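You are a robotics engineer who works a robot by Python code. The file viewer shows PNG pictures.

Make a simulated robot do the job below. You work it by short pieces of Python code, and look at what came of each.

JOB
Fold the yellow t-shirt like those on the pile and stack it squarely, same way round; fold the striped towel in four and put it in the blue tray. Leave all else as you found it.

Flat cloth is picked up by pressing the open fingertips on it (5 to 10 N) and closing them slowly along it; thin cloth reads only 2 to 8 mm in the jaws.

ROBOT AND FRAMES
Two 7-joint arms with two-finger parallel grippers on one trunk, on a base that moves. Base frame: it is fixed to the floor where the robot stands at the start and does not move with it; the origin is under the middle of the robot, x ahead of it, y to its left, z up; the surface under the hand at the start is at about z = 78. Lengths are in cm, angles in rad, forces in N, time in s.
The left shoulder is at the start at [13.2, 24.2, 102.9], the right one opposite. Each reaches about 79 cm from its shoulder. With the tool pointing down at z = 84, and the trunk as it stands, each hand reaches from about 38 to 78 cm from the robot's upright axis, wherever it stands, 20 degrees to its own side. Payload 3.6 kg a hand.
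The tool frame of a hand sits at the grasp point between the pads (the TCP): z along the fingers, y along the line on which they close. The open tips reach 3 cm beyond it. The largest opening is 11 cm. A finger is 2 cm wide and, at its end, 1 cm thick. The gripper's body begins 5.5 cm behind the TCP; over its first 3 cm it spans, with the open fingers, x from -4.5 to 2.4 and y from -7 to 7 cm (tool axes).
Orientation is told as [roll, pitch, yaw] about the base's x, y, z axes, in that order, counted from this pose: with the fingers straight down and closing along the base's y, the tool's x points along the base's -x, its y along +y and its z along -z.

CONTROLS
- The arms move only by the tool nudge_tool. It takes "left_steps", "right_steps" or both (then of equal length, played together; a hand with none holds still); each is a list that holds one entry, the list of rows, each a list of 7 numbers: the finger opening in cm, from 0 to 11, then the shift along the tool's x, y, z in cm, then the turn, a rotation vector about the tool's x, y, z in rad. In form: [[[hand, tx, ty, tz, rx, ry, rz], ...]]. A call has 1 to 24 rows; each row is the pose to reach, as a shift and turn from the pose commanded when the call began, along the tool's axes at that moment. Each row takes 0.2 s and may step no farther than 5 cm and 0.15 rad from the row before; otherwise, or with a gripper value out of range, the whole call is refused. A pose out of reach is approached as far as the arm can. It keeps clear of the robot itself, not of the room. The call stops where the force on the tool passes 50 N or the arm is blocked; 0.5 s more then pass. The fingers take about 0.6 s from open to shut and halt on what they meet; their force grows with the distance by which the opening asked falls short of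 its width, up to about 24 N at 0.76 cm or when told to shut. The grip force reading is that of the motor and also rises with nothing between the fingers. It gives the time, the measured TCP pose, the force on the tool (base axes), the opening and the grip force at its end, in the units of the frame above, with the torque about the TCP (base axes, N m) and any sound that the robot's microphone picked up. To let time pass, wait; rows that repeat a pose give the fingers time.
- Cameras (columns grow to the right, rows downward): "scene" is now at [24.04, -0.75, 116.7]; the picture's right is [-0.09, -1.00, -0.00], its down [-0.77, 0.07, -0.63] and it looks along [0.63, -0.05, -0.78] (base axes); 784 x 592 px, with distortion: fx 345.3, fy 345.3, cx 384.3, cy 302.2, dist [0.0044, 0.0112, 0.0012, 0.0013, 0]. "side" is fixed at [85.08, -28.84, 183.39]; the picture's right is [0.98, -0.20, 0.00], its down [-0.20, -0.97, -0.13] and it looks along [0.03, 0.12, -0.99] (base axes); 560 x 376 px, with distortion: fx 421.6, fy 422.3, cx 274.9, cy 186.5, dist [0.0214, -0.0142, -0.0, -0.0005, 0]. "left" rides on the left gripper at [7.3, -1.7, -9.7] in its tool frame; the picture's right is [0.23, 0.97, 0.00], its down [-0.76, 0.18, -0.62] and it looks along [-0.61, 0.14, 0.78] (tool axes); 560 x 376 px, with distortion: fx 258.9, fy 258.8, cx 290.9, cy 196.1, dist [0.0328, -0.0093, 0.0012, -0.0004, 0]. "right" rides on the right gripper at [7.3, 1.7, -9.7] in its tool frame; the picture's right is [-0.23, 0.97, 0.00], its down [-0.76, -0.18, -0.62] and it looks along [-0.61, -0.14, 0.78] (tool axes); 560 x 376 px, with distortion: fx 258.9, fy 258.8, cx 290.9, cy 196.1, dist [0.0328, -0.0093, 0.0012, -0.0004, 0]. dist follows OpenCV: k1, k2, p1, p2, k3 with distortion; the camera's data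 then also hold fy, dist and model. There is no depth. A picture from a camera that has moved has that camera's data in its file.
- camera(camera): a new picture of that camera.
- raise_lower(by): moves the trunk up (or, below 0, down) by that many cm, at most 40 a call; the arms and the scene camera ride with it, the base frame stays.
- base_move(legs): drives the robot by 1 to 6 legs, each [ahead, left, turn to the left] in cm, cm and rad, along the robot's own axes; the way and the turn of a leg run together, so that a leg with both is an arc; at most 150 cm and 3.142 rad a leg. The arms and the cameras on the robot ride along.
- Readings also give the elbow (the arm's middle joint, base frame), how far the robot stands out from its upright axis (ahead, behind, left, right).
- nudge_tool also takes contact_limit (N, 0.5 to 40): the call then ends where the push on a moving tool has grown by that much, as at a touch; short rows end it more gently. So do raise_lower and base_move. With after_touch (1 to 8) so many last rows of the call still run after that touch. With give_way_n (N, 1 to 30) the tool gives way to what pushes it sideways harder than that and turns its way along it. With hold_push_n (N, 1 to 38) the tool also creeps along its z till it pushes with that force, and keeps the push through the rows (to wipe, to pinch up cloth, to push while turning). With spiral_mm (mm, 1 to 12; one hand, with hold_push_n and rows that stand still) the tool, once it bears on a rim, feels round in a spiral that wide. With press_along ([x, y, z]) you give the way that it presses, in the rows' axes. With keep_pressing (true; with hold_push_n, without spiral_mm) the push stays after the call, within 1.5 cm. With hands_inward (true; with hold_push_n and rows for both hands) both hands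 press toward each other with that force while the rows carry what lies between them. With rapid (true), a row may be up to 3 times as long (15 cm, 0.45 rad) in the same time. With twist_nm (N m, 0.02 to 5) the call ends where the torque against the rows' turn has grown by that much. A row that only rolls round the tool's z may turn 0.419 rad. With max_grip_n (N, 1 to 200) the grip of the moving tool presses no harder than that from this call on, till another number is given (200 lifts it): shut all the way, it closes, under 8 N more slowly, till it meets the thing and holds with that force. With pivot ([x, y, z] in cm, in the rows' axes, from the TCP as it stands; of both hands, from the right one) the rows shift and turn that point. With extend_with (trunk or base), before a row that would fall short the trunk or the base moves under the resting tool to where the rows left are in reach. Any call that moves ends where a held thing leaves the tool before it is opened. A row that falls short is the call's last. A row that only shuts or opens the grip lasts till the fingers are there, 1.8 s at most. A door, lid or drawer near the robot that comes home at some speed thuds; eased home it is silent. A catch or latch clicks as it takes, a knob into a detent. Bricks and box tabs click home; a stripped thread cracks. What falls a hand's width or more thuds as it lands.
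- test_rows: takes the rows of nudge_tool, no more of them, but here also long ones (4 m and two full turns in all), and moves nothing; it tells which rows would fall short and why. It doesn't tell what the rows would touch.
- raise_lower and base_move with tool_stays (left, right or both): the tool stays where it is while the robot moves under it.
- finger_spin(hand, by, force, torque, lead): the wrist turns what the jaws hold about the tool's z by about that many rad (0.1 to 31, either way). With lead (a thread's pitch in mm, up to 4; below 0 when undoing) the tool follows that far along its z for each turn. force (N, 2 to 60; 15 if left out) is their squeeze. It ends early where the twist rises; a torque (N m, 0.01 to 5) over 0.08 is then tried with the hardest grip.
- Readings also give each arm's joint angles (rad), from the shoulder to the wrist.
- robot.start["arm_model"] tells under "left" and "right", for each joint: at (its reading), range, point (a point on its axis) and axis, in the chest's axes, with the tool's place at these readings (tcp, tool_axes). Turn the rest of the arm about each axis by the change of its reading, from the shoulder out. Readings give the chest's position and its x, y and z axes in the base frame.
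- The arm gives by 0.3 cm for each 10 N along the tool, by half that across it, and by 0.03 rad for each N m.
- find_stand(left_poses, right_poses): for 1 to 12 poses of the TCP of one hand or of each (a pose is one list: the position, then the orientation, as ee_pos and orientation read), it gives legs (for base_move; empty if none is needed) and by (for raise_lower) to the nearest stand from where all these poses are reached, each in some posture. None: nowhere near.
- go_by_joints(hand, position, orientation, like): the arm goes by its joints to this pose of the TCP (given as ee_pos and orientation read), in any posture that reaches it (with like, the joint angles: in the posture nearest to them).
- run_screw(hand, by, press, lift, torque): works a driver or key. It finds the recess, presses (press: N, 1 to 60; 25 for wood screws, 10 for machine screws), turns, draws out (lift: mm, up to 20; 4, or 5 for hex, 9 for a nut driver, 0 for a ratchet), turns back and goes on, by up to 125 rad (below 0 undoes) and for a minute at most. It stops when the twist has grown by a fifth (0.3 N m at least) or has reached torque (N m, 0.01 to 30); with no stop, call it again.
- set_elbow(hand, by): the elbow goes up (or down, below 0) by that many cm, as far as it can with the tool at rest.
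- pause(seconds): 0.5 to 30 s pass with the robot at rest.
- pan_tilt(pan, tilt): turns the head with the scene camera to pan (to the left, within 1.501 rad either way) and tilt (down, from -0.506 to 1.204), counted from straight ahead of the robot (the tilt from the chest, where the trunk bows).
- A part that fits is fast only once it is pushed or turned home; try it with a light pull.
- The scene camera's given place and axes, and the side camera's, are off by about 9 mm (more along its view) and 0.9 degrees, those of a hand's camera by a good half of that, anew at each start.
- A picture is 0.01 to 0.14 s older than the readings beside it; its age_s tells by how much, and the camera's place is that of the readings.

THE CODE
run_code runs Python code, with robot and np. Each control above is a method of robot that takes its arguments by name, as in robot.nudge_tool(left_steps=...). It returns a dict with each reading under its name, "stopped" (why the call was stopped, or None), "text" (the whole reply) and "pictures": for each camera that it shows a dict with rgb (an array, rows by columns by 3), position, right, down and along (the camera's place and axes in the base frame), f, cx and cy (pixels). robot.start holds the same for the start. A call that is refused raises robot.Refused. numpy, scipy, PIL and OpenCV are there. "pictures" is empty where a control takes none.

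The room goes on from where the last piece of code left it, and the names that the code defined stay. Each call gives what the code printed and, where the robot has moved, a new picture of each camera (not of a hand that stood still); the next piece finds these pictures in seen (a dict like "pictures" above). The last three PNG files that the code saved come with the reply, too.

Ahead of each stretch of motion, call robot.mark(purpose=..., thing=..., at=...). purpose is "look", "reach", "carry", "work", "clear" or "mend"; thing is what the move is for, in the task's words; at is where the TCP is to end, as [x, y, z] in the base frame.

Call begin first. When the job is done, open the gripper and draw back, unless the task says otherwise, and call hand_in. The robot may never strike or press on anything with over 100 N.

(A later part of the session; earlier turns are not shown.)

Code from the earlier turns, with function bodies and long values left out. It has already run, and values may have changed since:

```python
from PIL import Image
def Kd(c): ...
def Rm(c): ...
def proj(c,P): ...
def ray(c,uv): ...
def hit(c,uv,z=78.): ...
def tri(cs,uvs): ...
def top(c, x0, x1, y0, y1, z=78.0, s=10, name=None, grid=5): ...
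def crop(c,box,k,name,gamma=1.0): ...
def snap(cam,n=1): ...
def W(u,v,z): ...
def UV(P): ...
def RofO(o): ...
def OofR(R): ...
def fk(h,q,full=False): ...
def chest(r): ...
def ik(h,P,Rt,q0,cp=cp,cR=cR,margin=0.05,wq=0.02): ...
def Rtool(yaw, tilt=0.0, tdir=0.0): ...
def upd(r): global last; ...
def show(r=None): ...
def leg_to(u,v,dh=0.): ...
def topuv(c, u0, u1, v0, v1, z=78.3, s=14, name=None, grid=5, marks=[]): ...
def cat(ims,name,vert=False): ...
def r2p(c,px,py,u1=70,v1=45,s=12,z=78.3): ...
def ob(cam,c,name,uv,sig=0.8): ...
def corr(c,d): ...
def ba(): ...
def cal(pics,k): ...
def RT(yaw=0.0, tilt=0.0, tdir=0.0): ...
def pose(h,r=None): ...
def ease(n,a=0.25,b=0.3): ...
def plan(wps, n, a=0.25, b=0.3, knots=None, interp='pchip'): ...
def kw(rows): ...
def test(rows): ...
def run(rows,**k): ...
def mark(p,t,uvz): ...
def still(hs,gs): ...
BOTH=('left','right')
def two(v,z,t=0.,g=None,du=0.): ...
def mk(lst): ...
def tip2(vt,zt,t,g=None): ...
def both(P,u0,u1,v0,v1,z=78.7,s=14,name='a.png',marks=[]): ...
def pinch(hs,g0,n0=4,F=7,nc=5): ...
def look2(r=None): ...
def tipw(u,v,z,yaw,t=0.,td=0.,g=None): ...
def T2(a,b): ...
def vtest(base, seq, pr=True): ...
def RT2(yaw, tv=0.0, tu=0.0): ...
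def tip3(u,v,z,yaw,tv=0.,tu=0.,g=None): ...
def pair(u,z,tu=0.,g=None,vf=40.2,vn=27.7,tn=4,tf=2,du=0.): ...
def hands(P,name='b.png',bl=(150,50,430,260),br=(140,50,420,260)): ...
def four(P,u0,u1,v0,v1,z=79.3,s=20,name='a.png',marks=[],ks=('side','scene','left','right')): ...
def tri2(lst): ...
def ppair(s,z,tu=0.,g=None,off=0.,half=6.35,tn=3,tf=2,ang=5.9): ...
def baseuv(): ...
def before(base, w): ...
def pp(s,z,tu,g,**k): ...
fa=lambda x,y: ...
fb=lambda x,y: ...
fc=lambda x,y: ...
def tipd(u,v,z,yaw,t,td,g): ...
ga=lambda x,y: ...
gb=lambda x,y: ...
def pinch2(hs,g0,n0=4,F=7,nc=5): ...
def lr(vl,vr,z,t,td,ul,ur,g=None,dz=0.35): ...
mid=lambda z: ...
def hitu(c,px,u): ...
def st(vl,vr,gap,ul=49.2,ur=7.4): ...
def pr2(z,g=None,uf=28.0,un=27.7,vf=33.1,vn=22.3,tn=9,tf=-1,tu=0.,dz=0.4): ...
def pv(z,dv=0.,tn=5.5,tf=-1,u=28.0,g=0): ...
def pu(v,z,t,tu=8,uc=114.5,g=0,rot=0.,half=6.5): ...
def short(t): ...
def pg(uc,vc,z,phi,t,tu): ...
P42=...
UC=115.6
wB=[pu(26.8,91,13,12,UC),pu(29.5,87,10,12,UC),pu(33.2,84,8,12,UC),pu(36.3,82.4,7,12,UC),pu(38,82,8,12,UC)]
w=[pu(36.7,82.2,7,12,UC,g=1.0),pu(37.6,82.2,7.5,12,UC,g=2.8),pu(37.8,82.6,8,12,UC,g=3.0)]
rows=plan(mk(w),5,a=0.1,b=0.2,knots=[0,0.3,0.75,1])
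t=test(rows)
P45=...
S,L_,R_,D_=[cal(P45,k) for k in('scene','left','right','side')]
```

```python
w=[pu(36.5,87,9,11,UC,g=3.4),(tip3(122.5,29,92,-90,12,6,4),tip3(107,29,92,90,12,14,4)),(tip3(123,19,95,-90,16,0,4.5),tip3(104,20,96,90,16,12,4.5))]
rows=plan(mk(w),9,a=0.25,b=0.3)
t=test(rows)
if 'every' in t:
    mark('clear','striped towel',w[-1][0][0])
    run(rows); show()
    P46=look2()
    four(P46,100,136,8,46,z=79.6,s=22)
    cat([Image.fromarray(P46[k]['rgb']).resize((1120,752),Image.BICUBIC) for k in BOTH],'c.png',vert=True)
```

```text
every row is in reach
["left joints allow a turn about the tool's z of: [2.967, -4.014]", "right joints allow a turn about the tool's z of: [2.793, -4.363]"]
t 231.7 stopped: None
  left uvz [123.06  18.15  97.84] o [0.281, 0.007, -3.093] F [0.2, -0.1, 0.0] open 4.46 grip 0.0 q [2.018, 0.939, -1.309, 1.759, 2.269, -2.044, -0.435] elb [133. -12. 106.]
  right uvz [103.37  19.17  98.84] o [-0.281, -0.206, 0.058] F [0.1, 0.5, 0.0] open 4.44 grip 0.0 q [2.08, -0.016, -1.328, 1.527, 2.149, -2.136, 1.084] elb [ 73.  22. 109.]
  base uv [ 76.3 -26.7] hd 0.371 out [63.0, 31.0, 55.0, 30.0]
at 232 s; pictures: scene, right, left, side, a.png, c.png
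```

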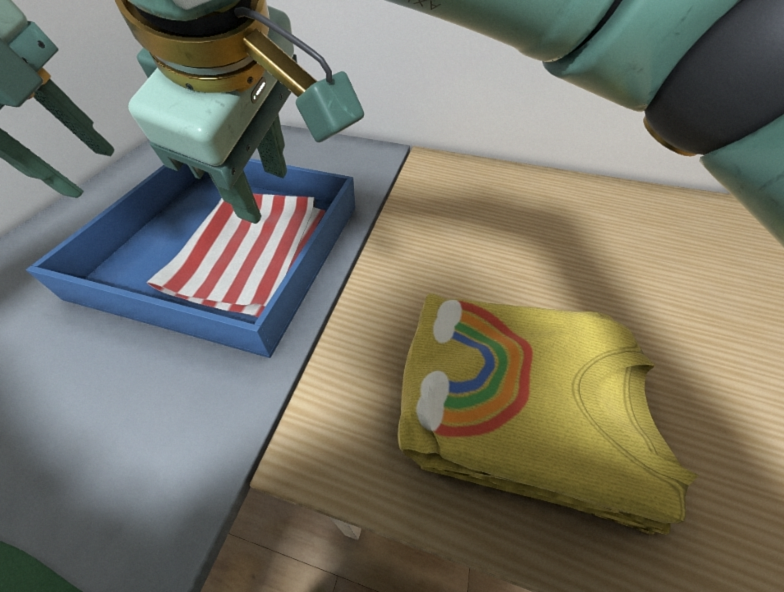

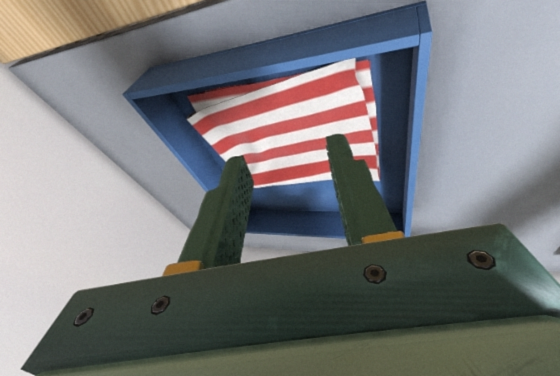

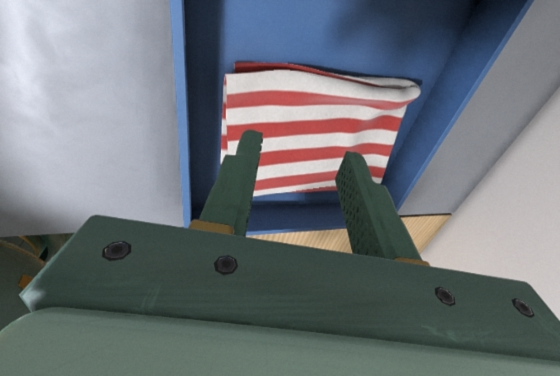

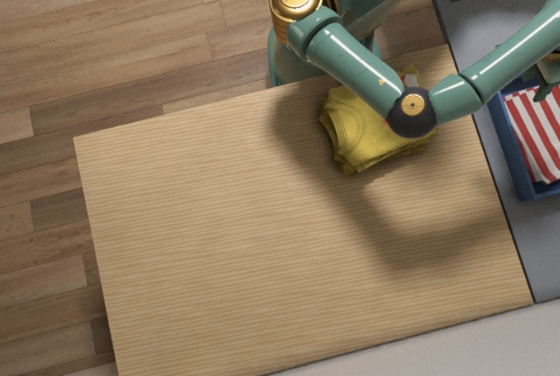

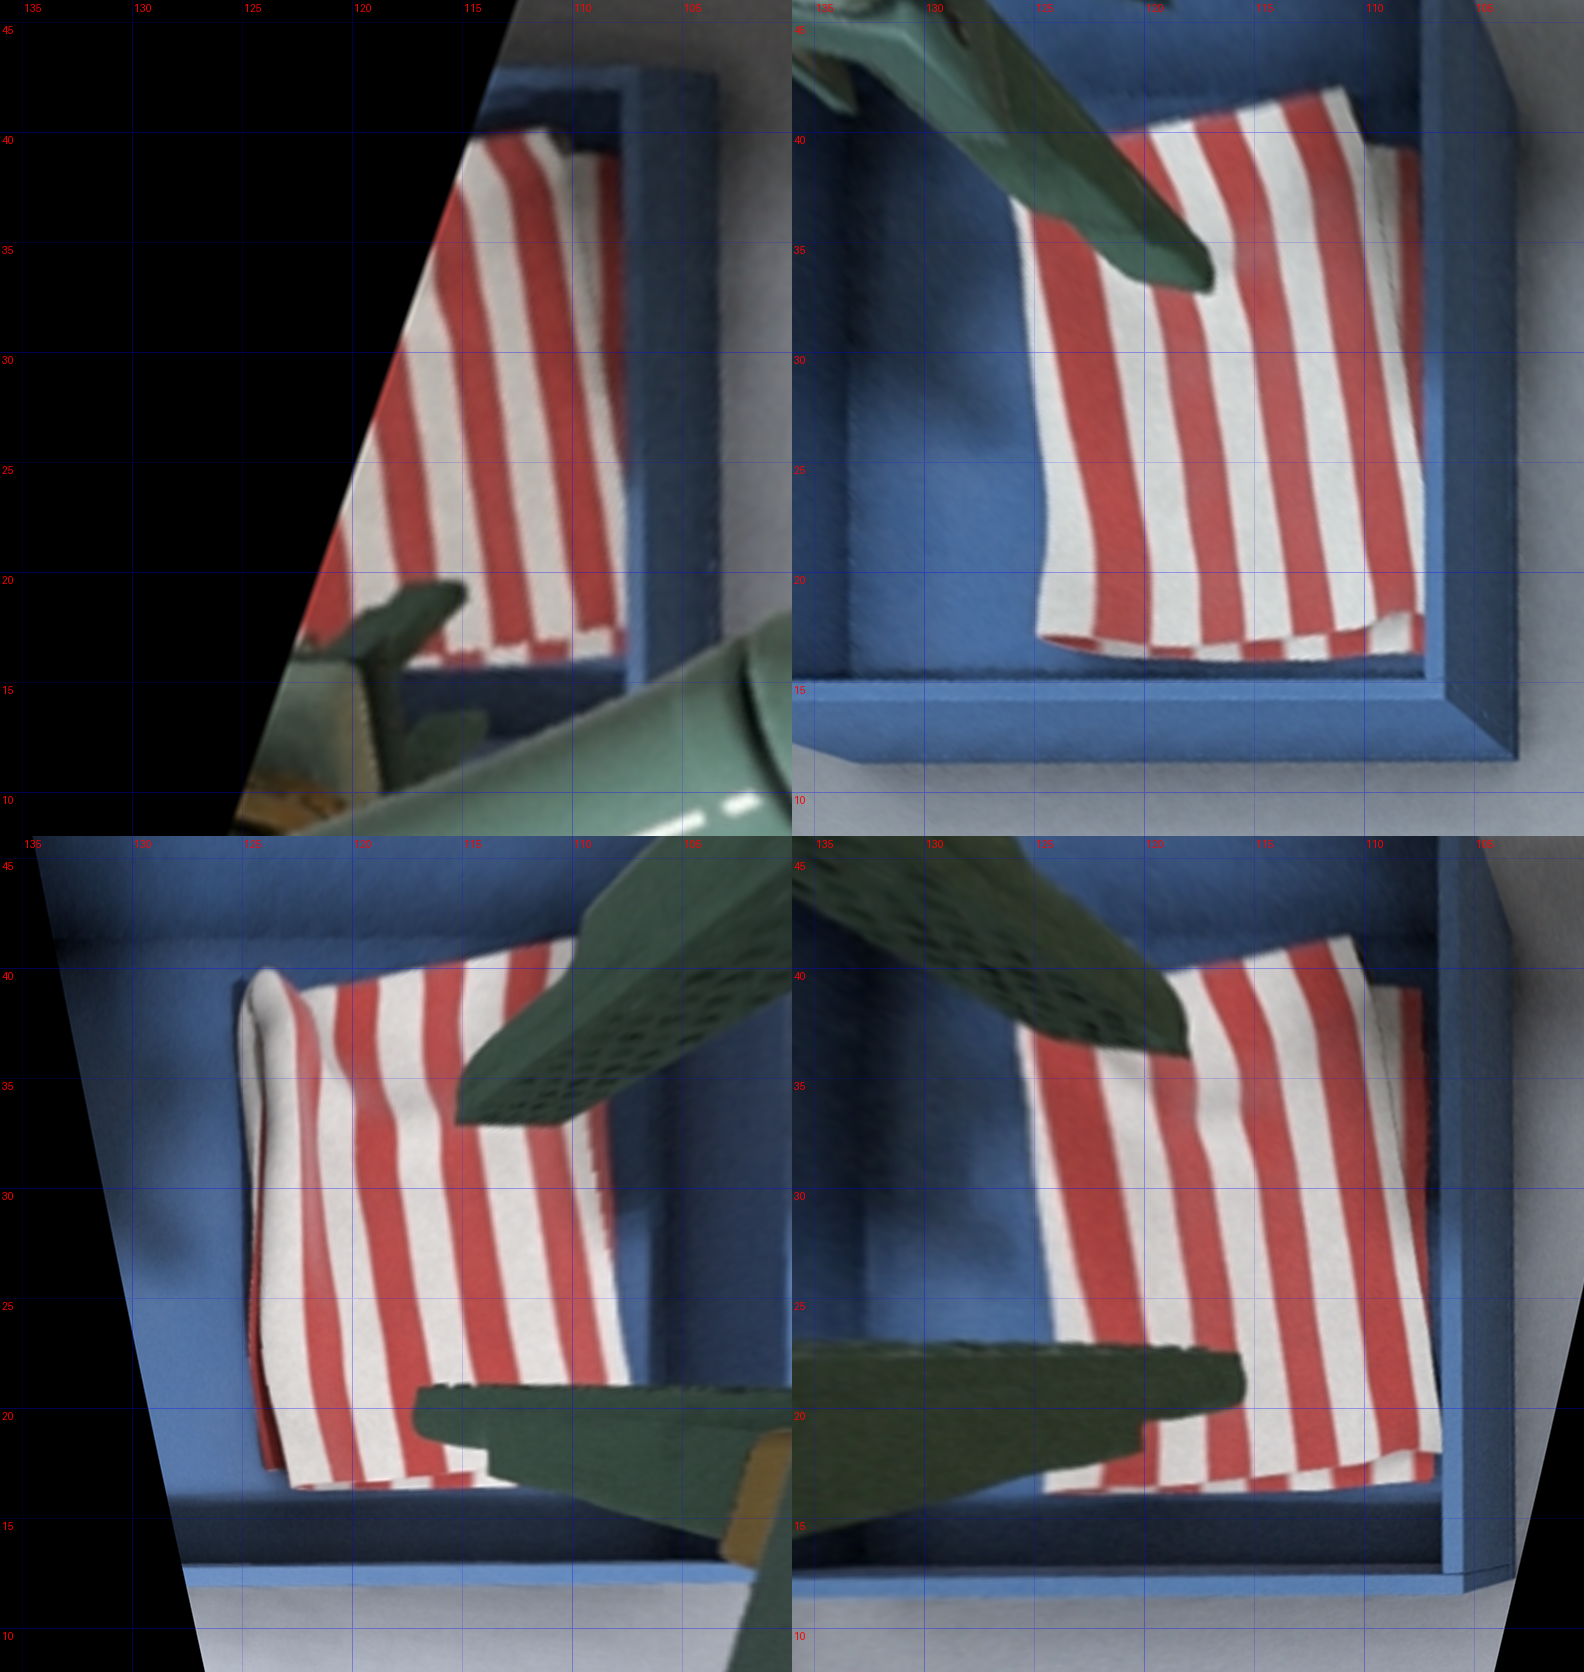

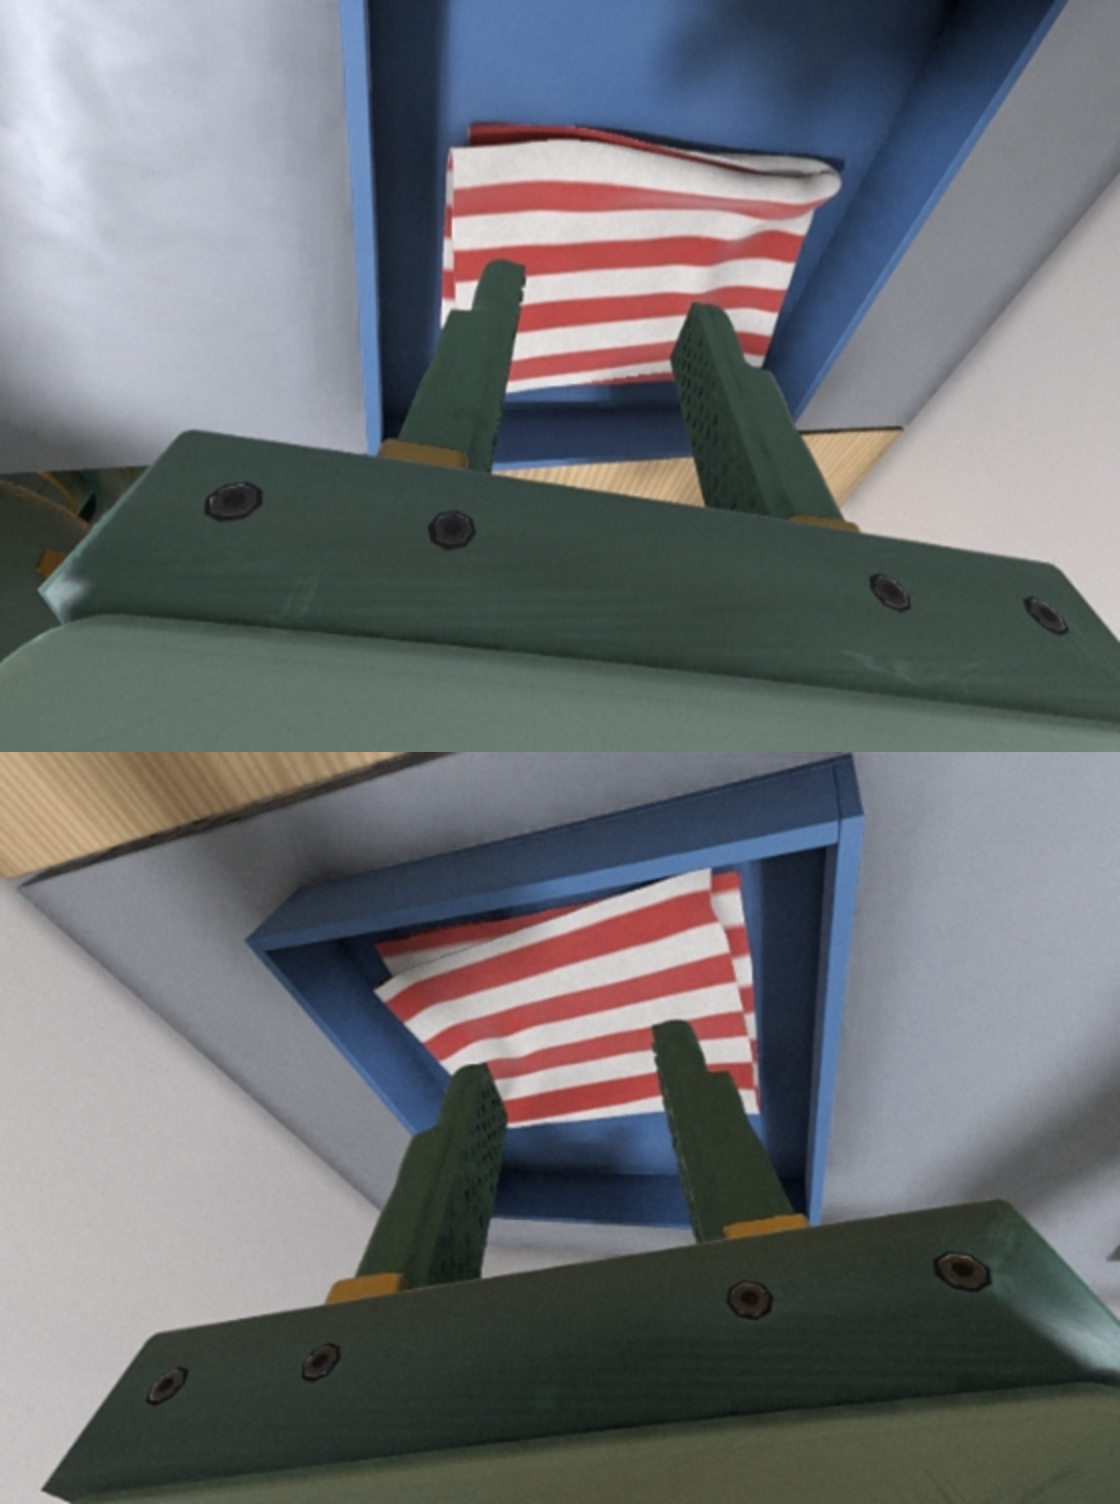

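```python
S,L_,R_,D_=[cal(P46,k) for k in('scene','left','right','side')]
print('F1 end top corner',tri2([(S,(148,282)),(L_,(225.5,74)),(R_,(379.5,180.5))]))
print('outer fold corner',tri2([(S,(314,197.5)),(R_,(187,120))]))
crop(P46['scene'],(380,275,710,550),5,'b.png',0.75)
cat([topuv(cal(P42,k),55,95,-2,34,z=84.0,s=22,grid=2) for k in('side','scene')],'a.png')
```

```text
F1 end top corner (array([123.08,  16.21,  80.96]), array([0.1 , 0.09, 0.18]))
outer fold corner (array([109.77,  39.91,  81.14]), array([0.07, 0.07]))
at 232 s; pictures: b.png, a.png
```

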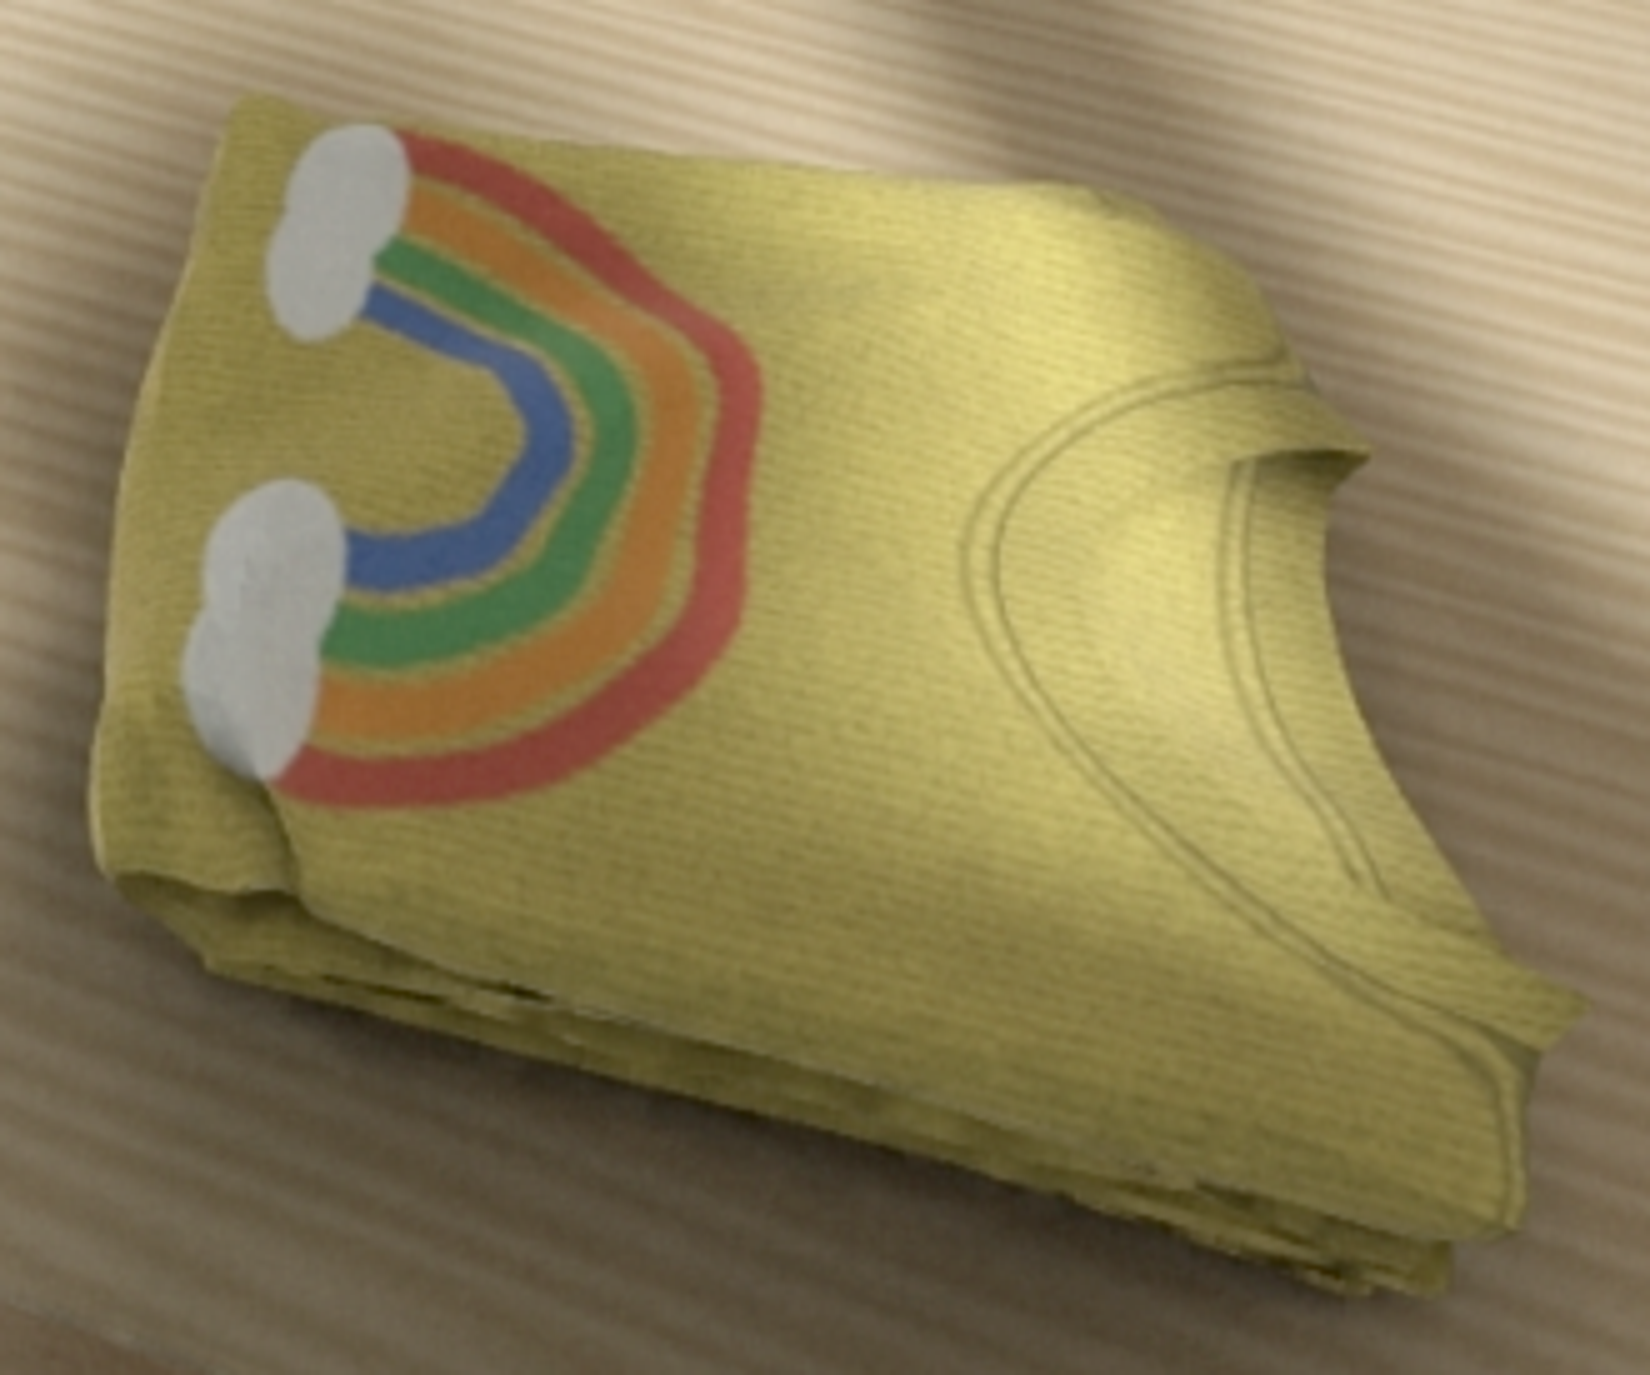

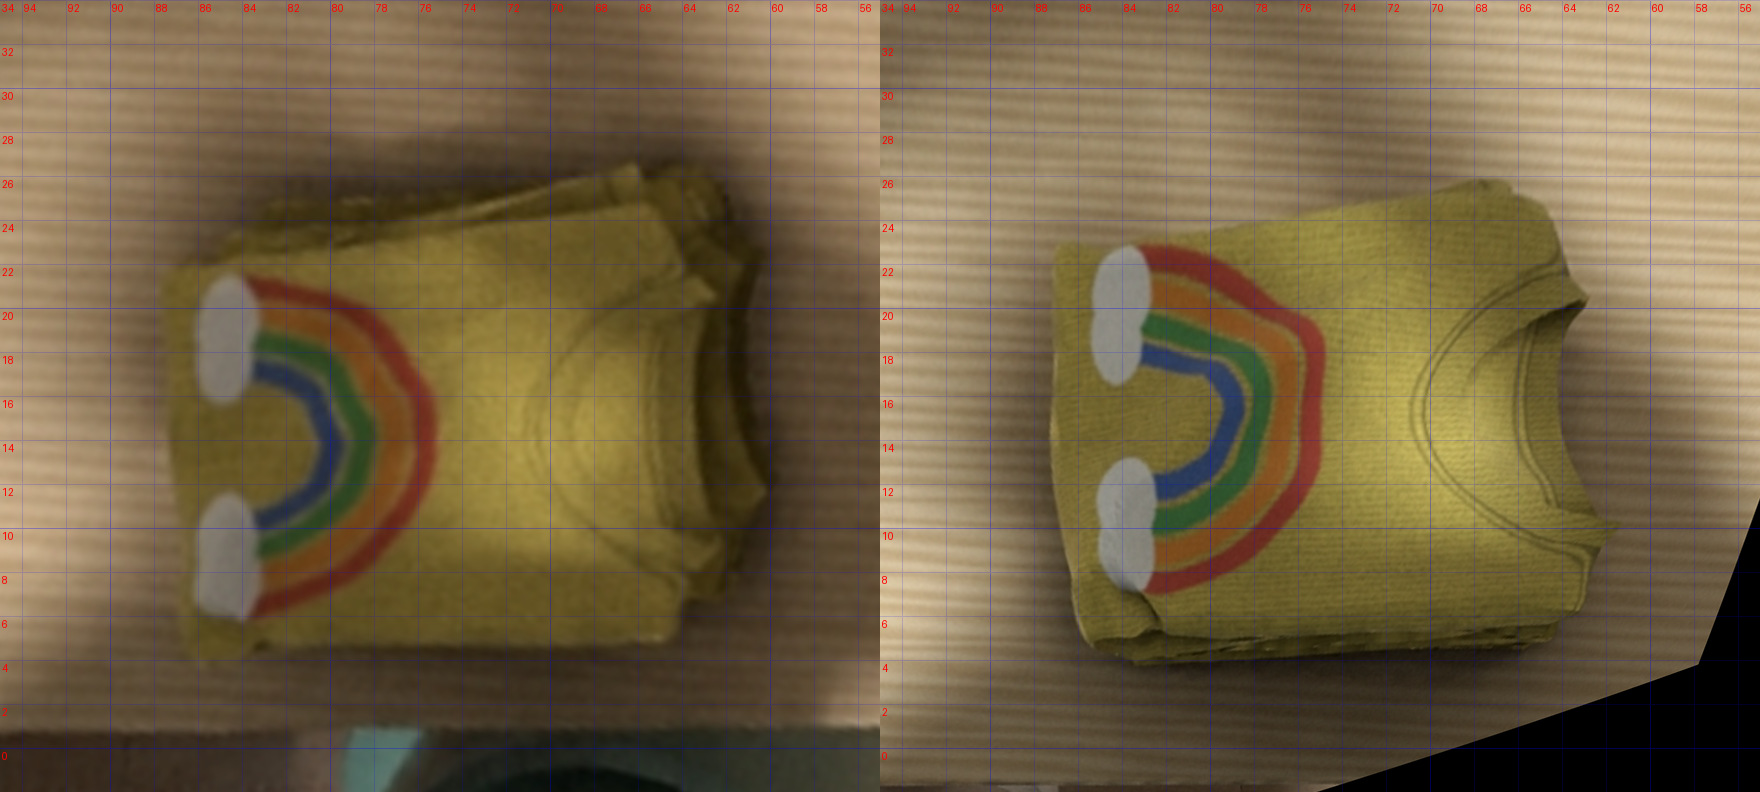

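```python
w=[(tip3(122.5,10,100.5,-88,24,0,5),tip3(99,12,102,92,24,10,5)),(tip3(121,1,105,-85,32,0,5),tip3(92,6,107,95,32,8,5))]
rows=plan(mk(w),8,a=0.25,b=0.35)
t=test(rows)
if 'every' in t:
    mark('clear','striped towel',w[-1][0][0])
    run(rows); show()
    P47=look2()
    cat([topuv(cal(P47,k),98,138,4,48,z=84.5,s=18,grid=2) for k in('side','scene')],'a.png')
```

```text
right hand would fall short: row 6, 7, 8 (row 6: the arm would meet the robot's body; short by 1.1 cm and 0.017 rad; the last pose is in reach with the trunk moved by 10.0 cm; with extend_with the robot looks for a place from which the rows are in reach)
at 232 s; pictures: scene, side
```

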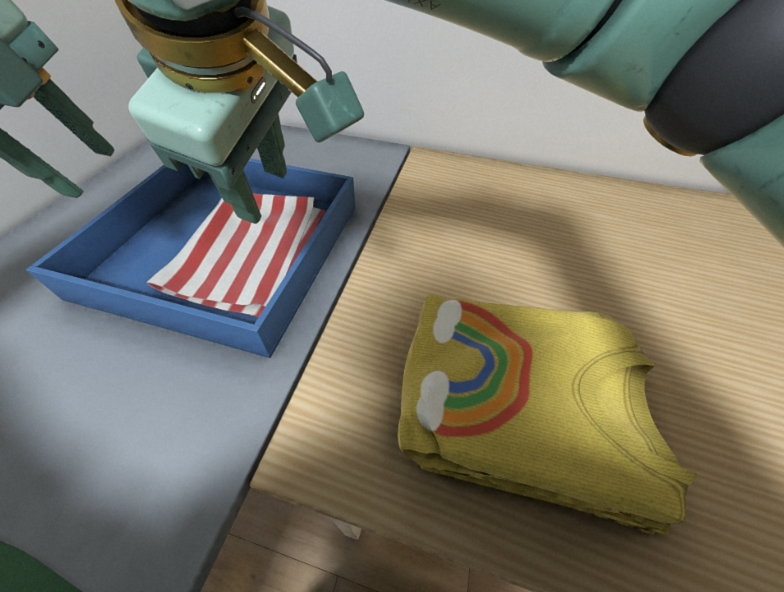

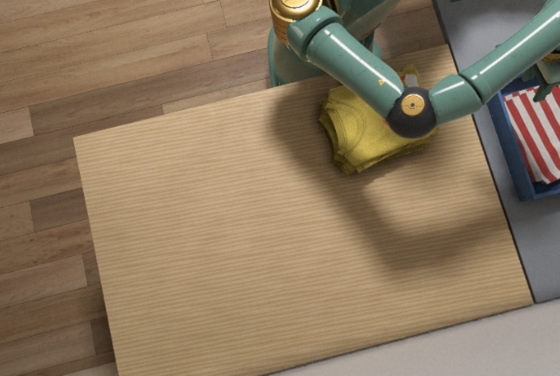

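```python
w=[(tip3(122.5,10,100.5,-88,24,0,5),tip3(100,19,103,92,22,10,5)),(tip3(121,2,105,-85,32,0,5),tip3(95,19,110,95,30,8,5))]
rows=plan(mk(w),8,a=0.25,b=0.35)
t=test(rows)
if 'every' in t:
    mark('clear','striped towel',w[-1][0][0])
    run(rows); show()
    P47=look2()
    cat([topuv(cal(P47,k),98,138,4,48,z=84.5,s=18,grid=2) for k in('side','scene')],'a.png')
```

```text
every row is in reach
["left joints allow a turn about the tool's z of: [2.793, -3.142]", "right joints allow a turn about the tool's z of: [2.269, -4.538]"]
t 233.9 stopped: None
  left uvz [120.98   0.31 107.5 ] o [0.56, -0.05, -3.013] F [0.4, -0.1, 0.0] open 5.06 grip 0.0 q [2.279, 1.45, -1.096, 2.295, 2.613, -2.07, -0.206] elb [134. -29. 107.]
  right uvz [ 94.6   17.46 112.6 ] o [-0.531, -0.098, 0.128] F [-0.3, 0.6, 0.2] open 5.06 grip 0.0 q [2.508, 0.138, -1.356, 1.669, 2.555, -2.358, 1.162] elb [ 66.  18. 122.]
  base uv [ 76.3 -26.7] hd 0.371 out [52.0, 31.0, 62.0, 31.0]
at 234 s; pictures: scene, right, left, side, a.png
```

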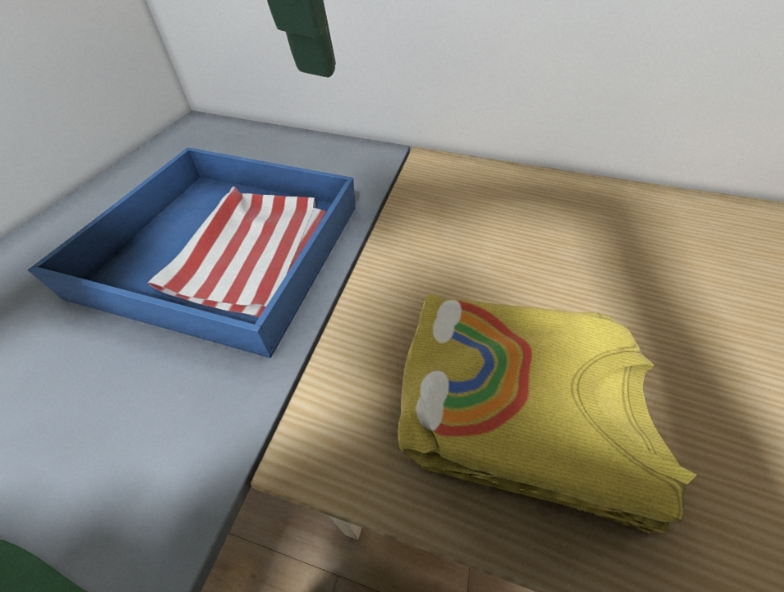

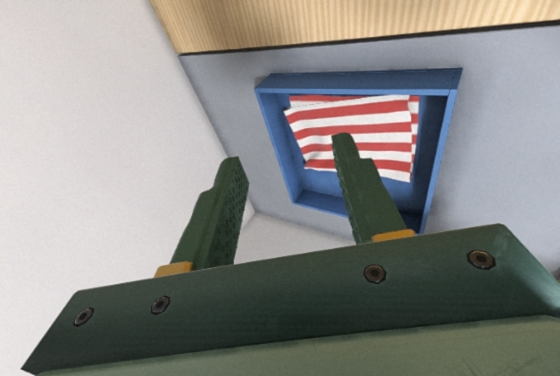

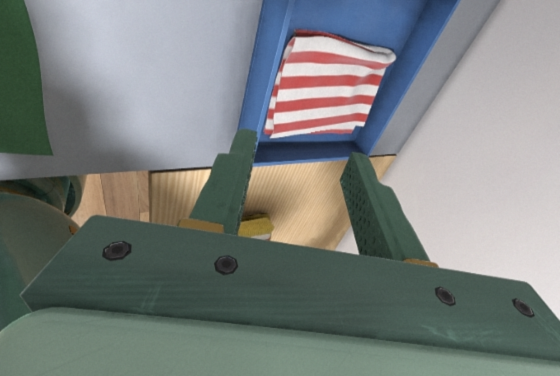

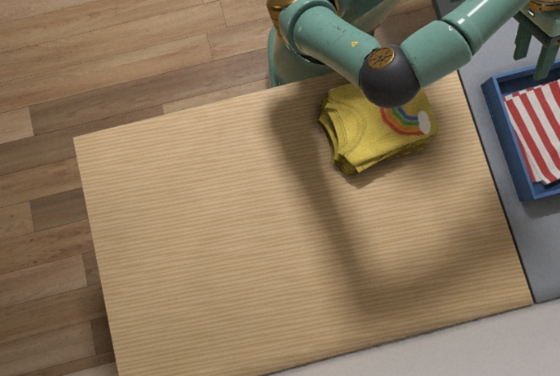

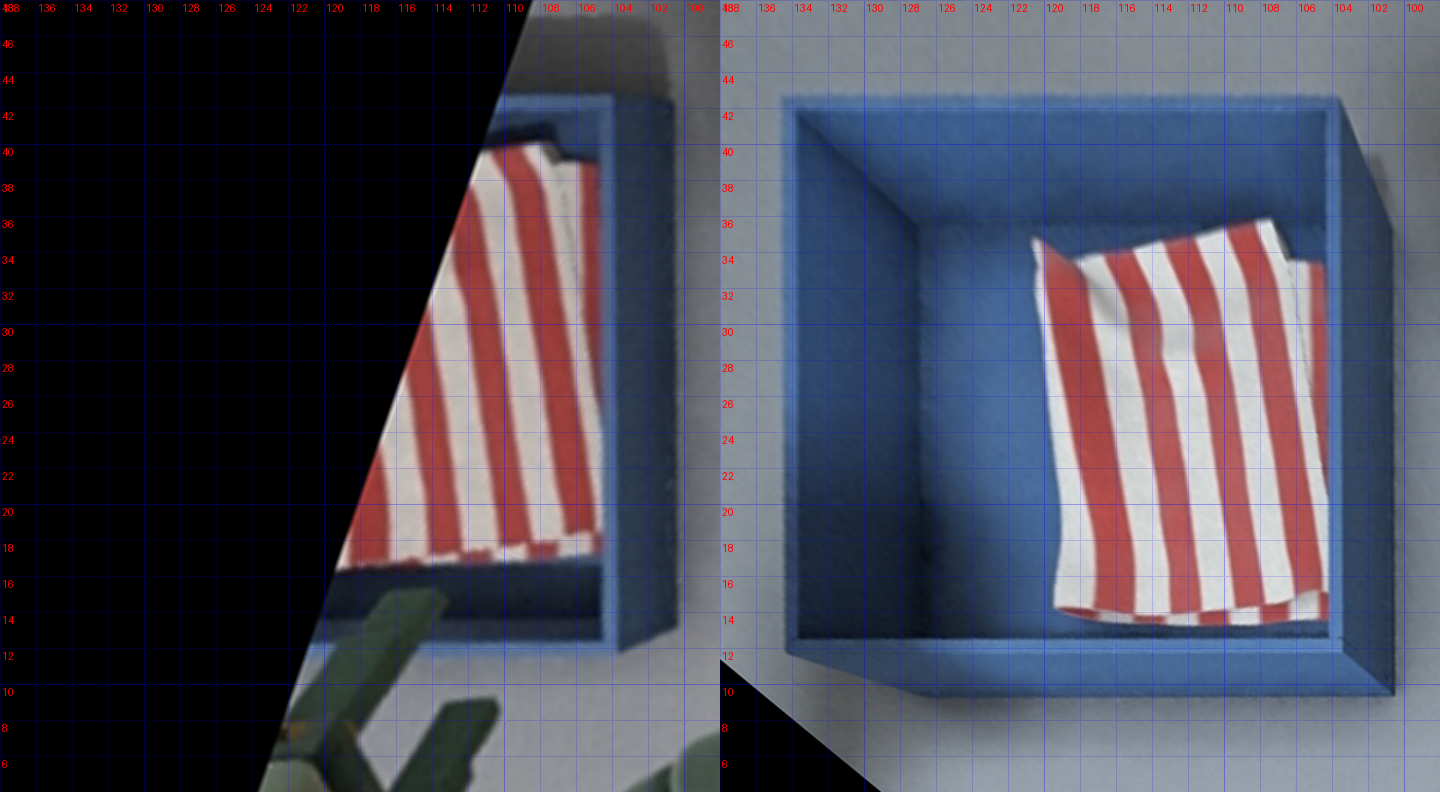

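Request:
hand_in()

```text
Handed in.
```

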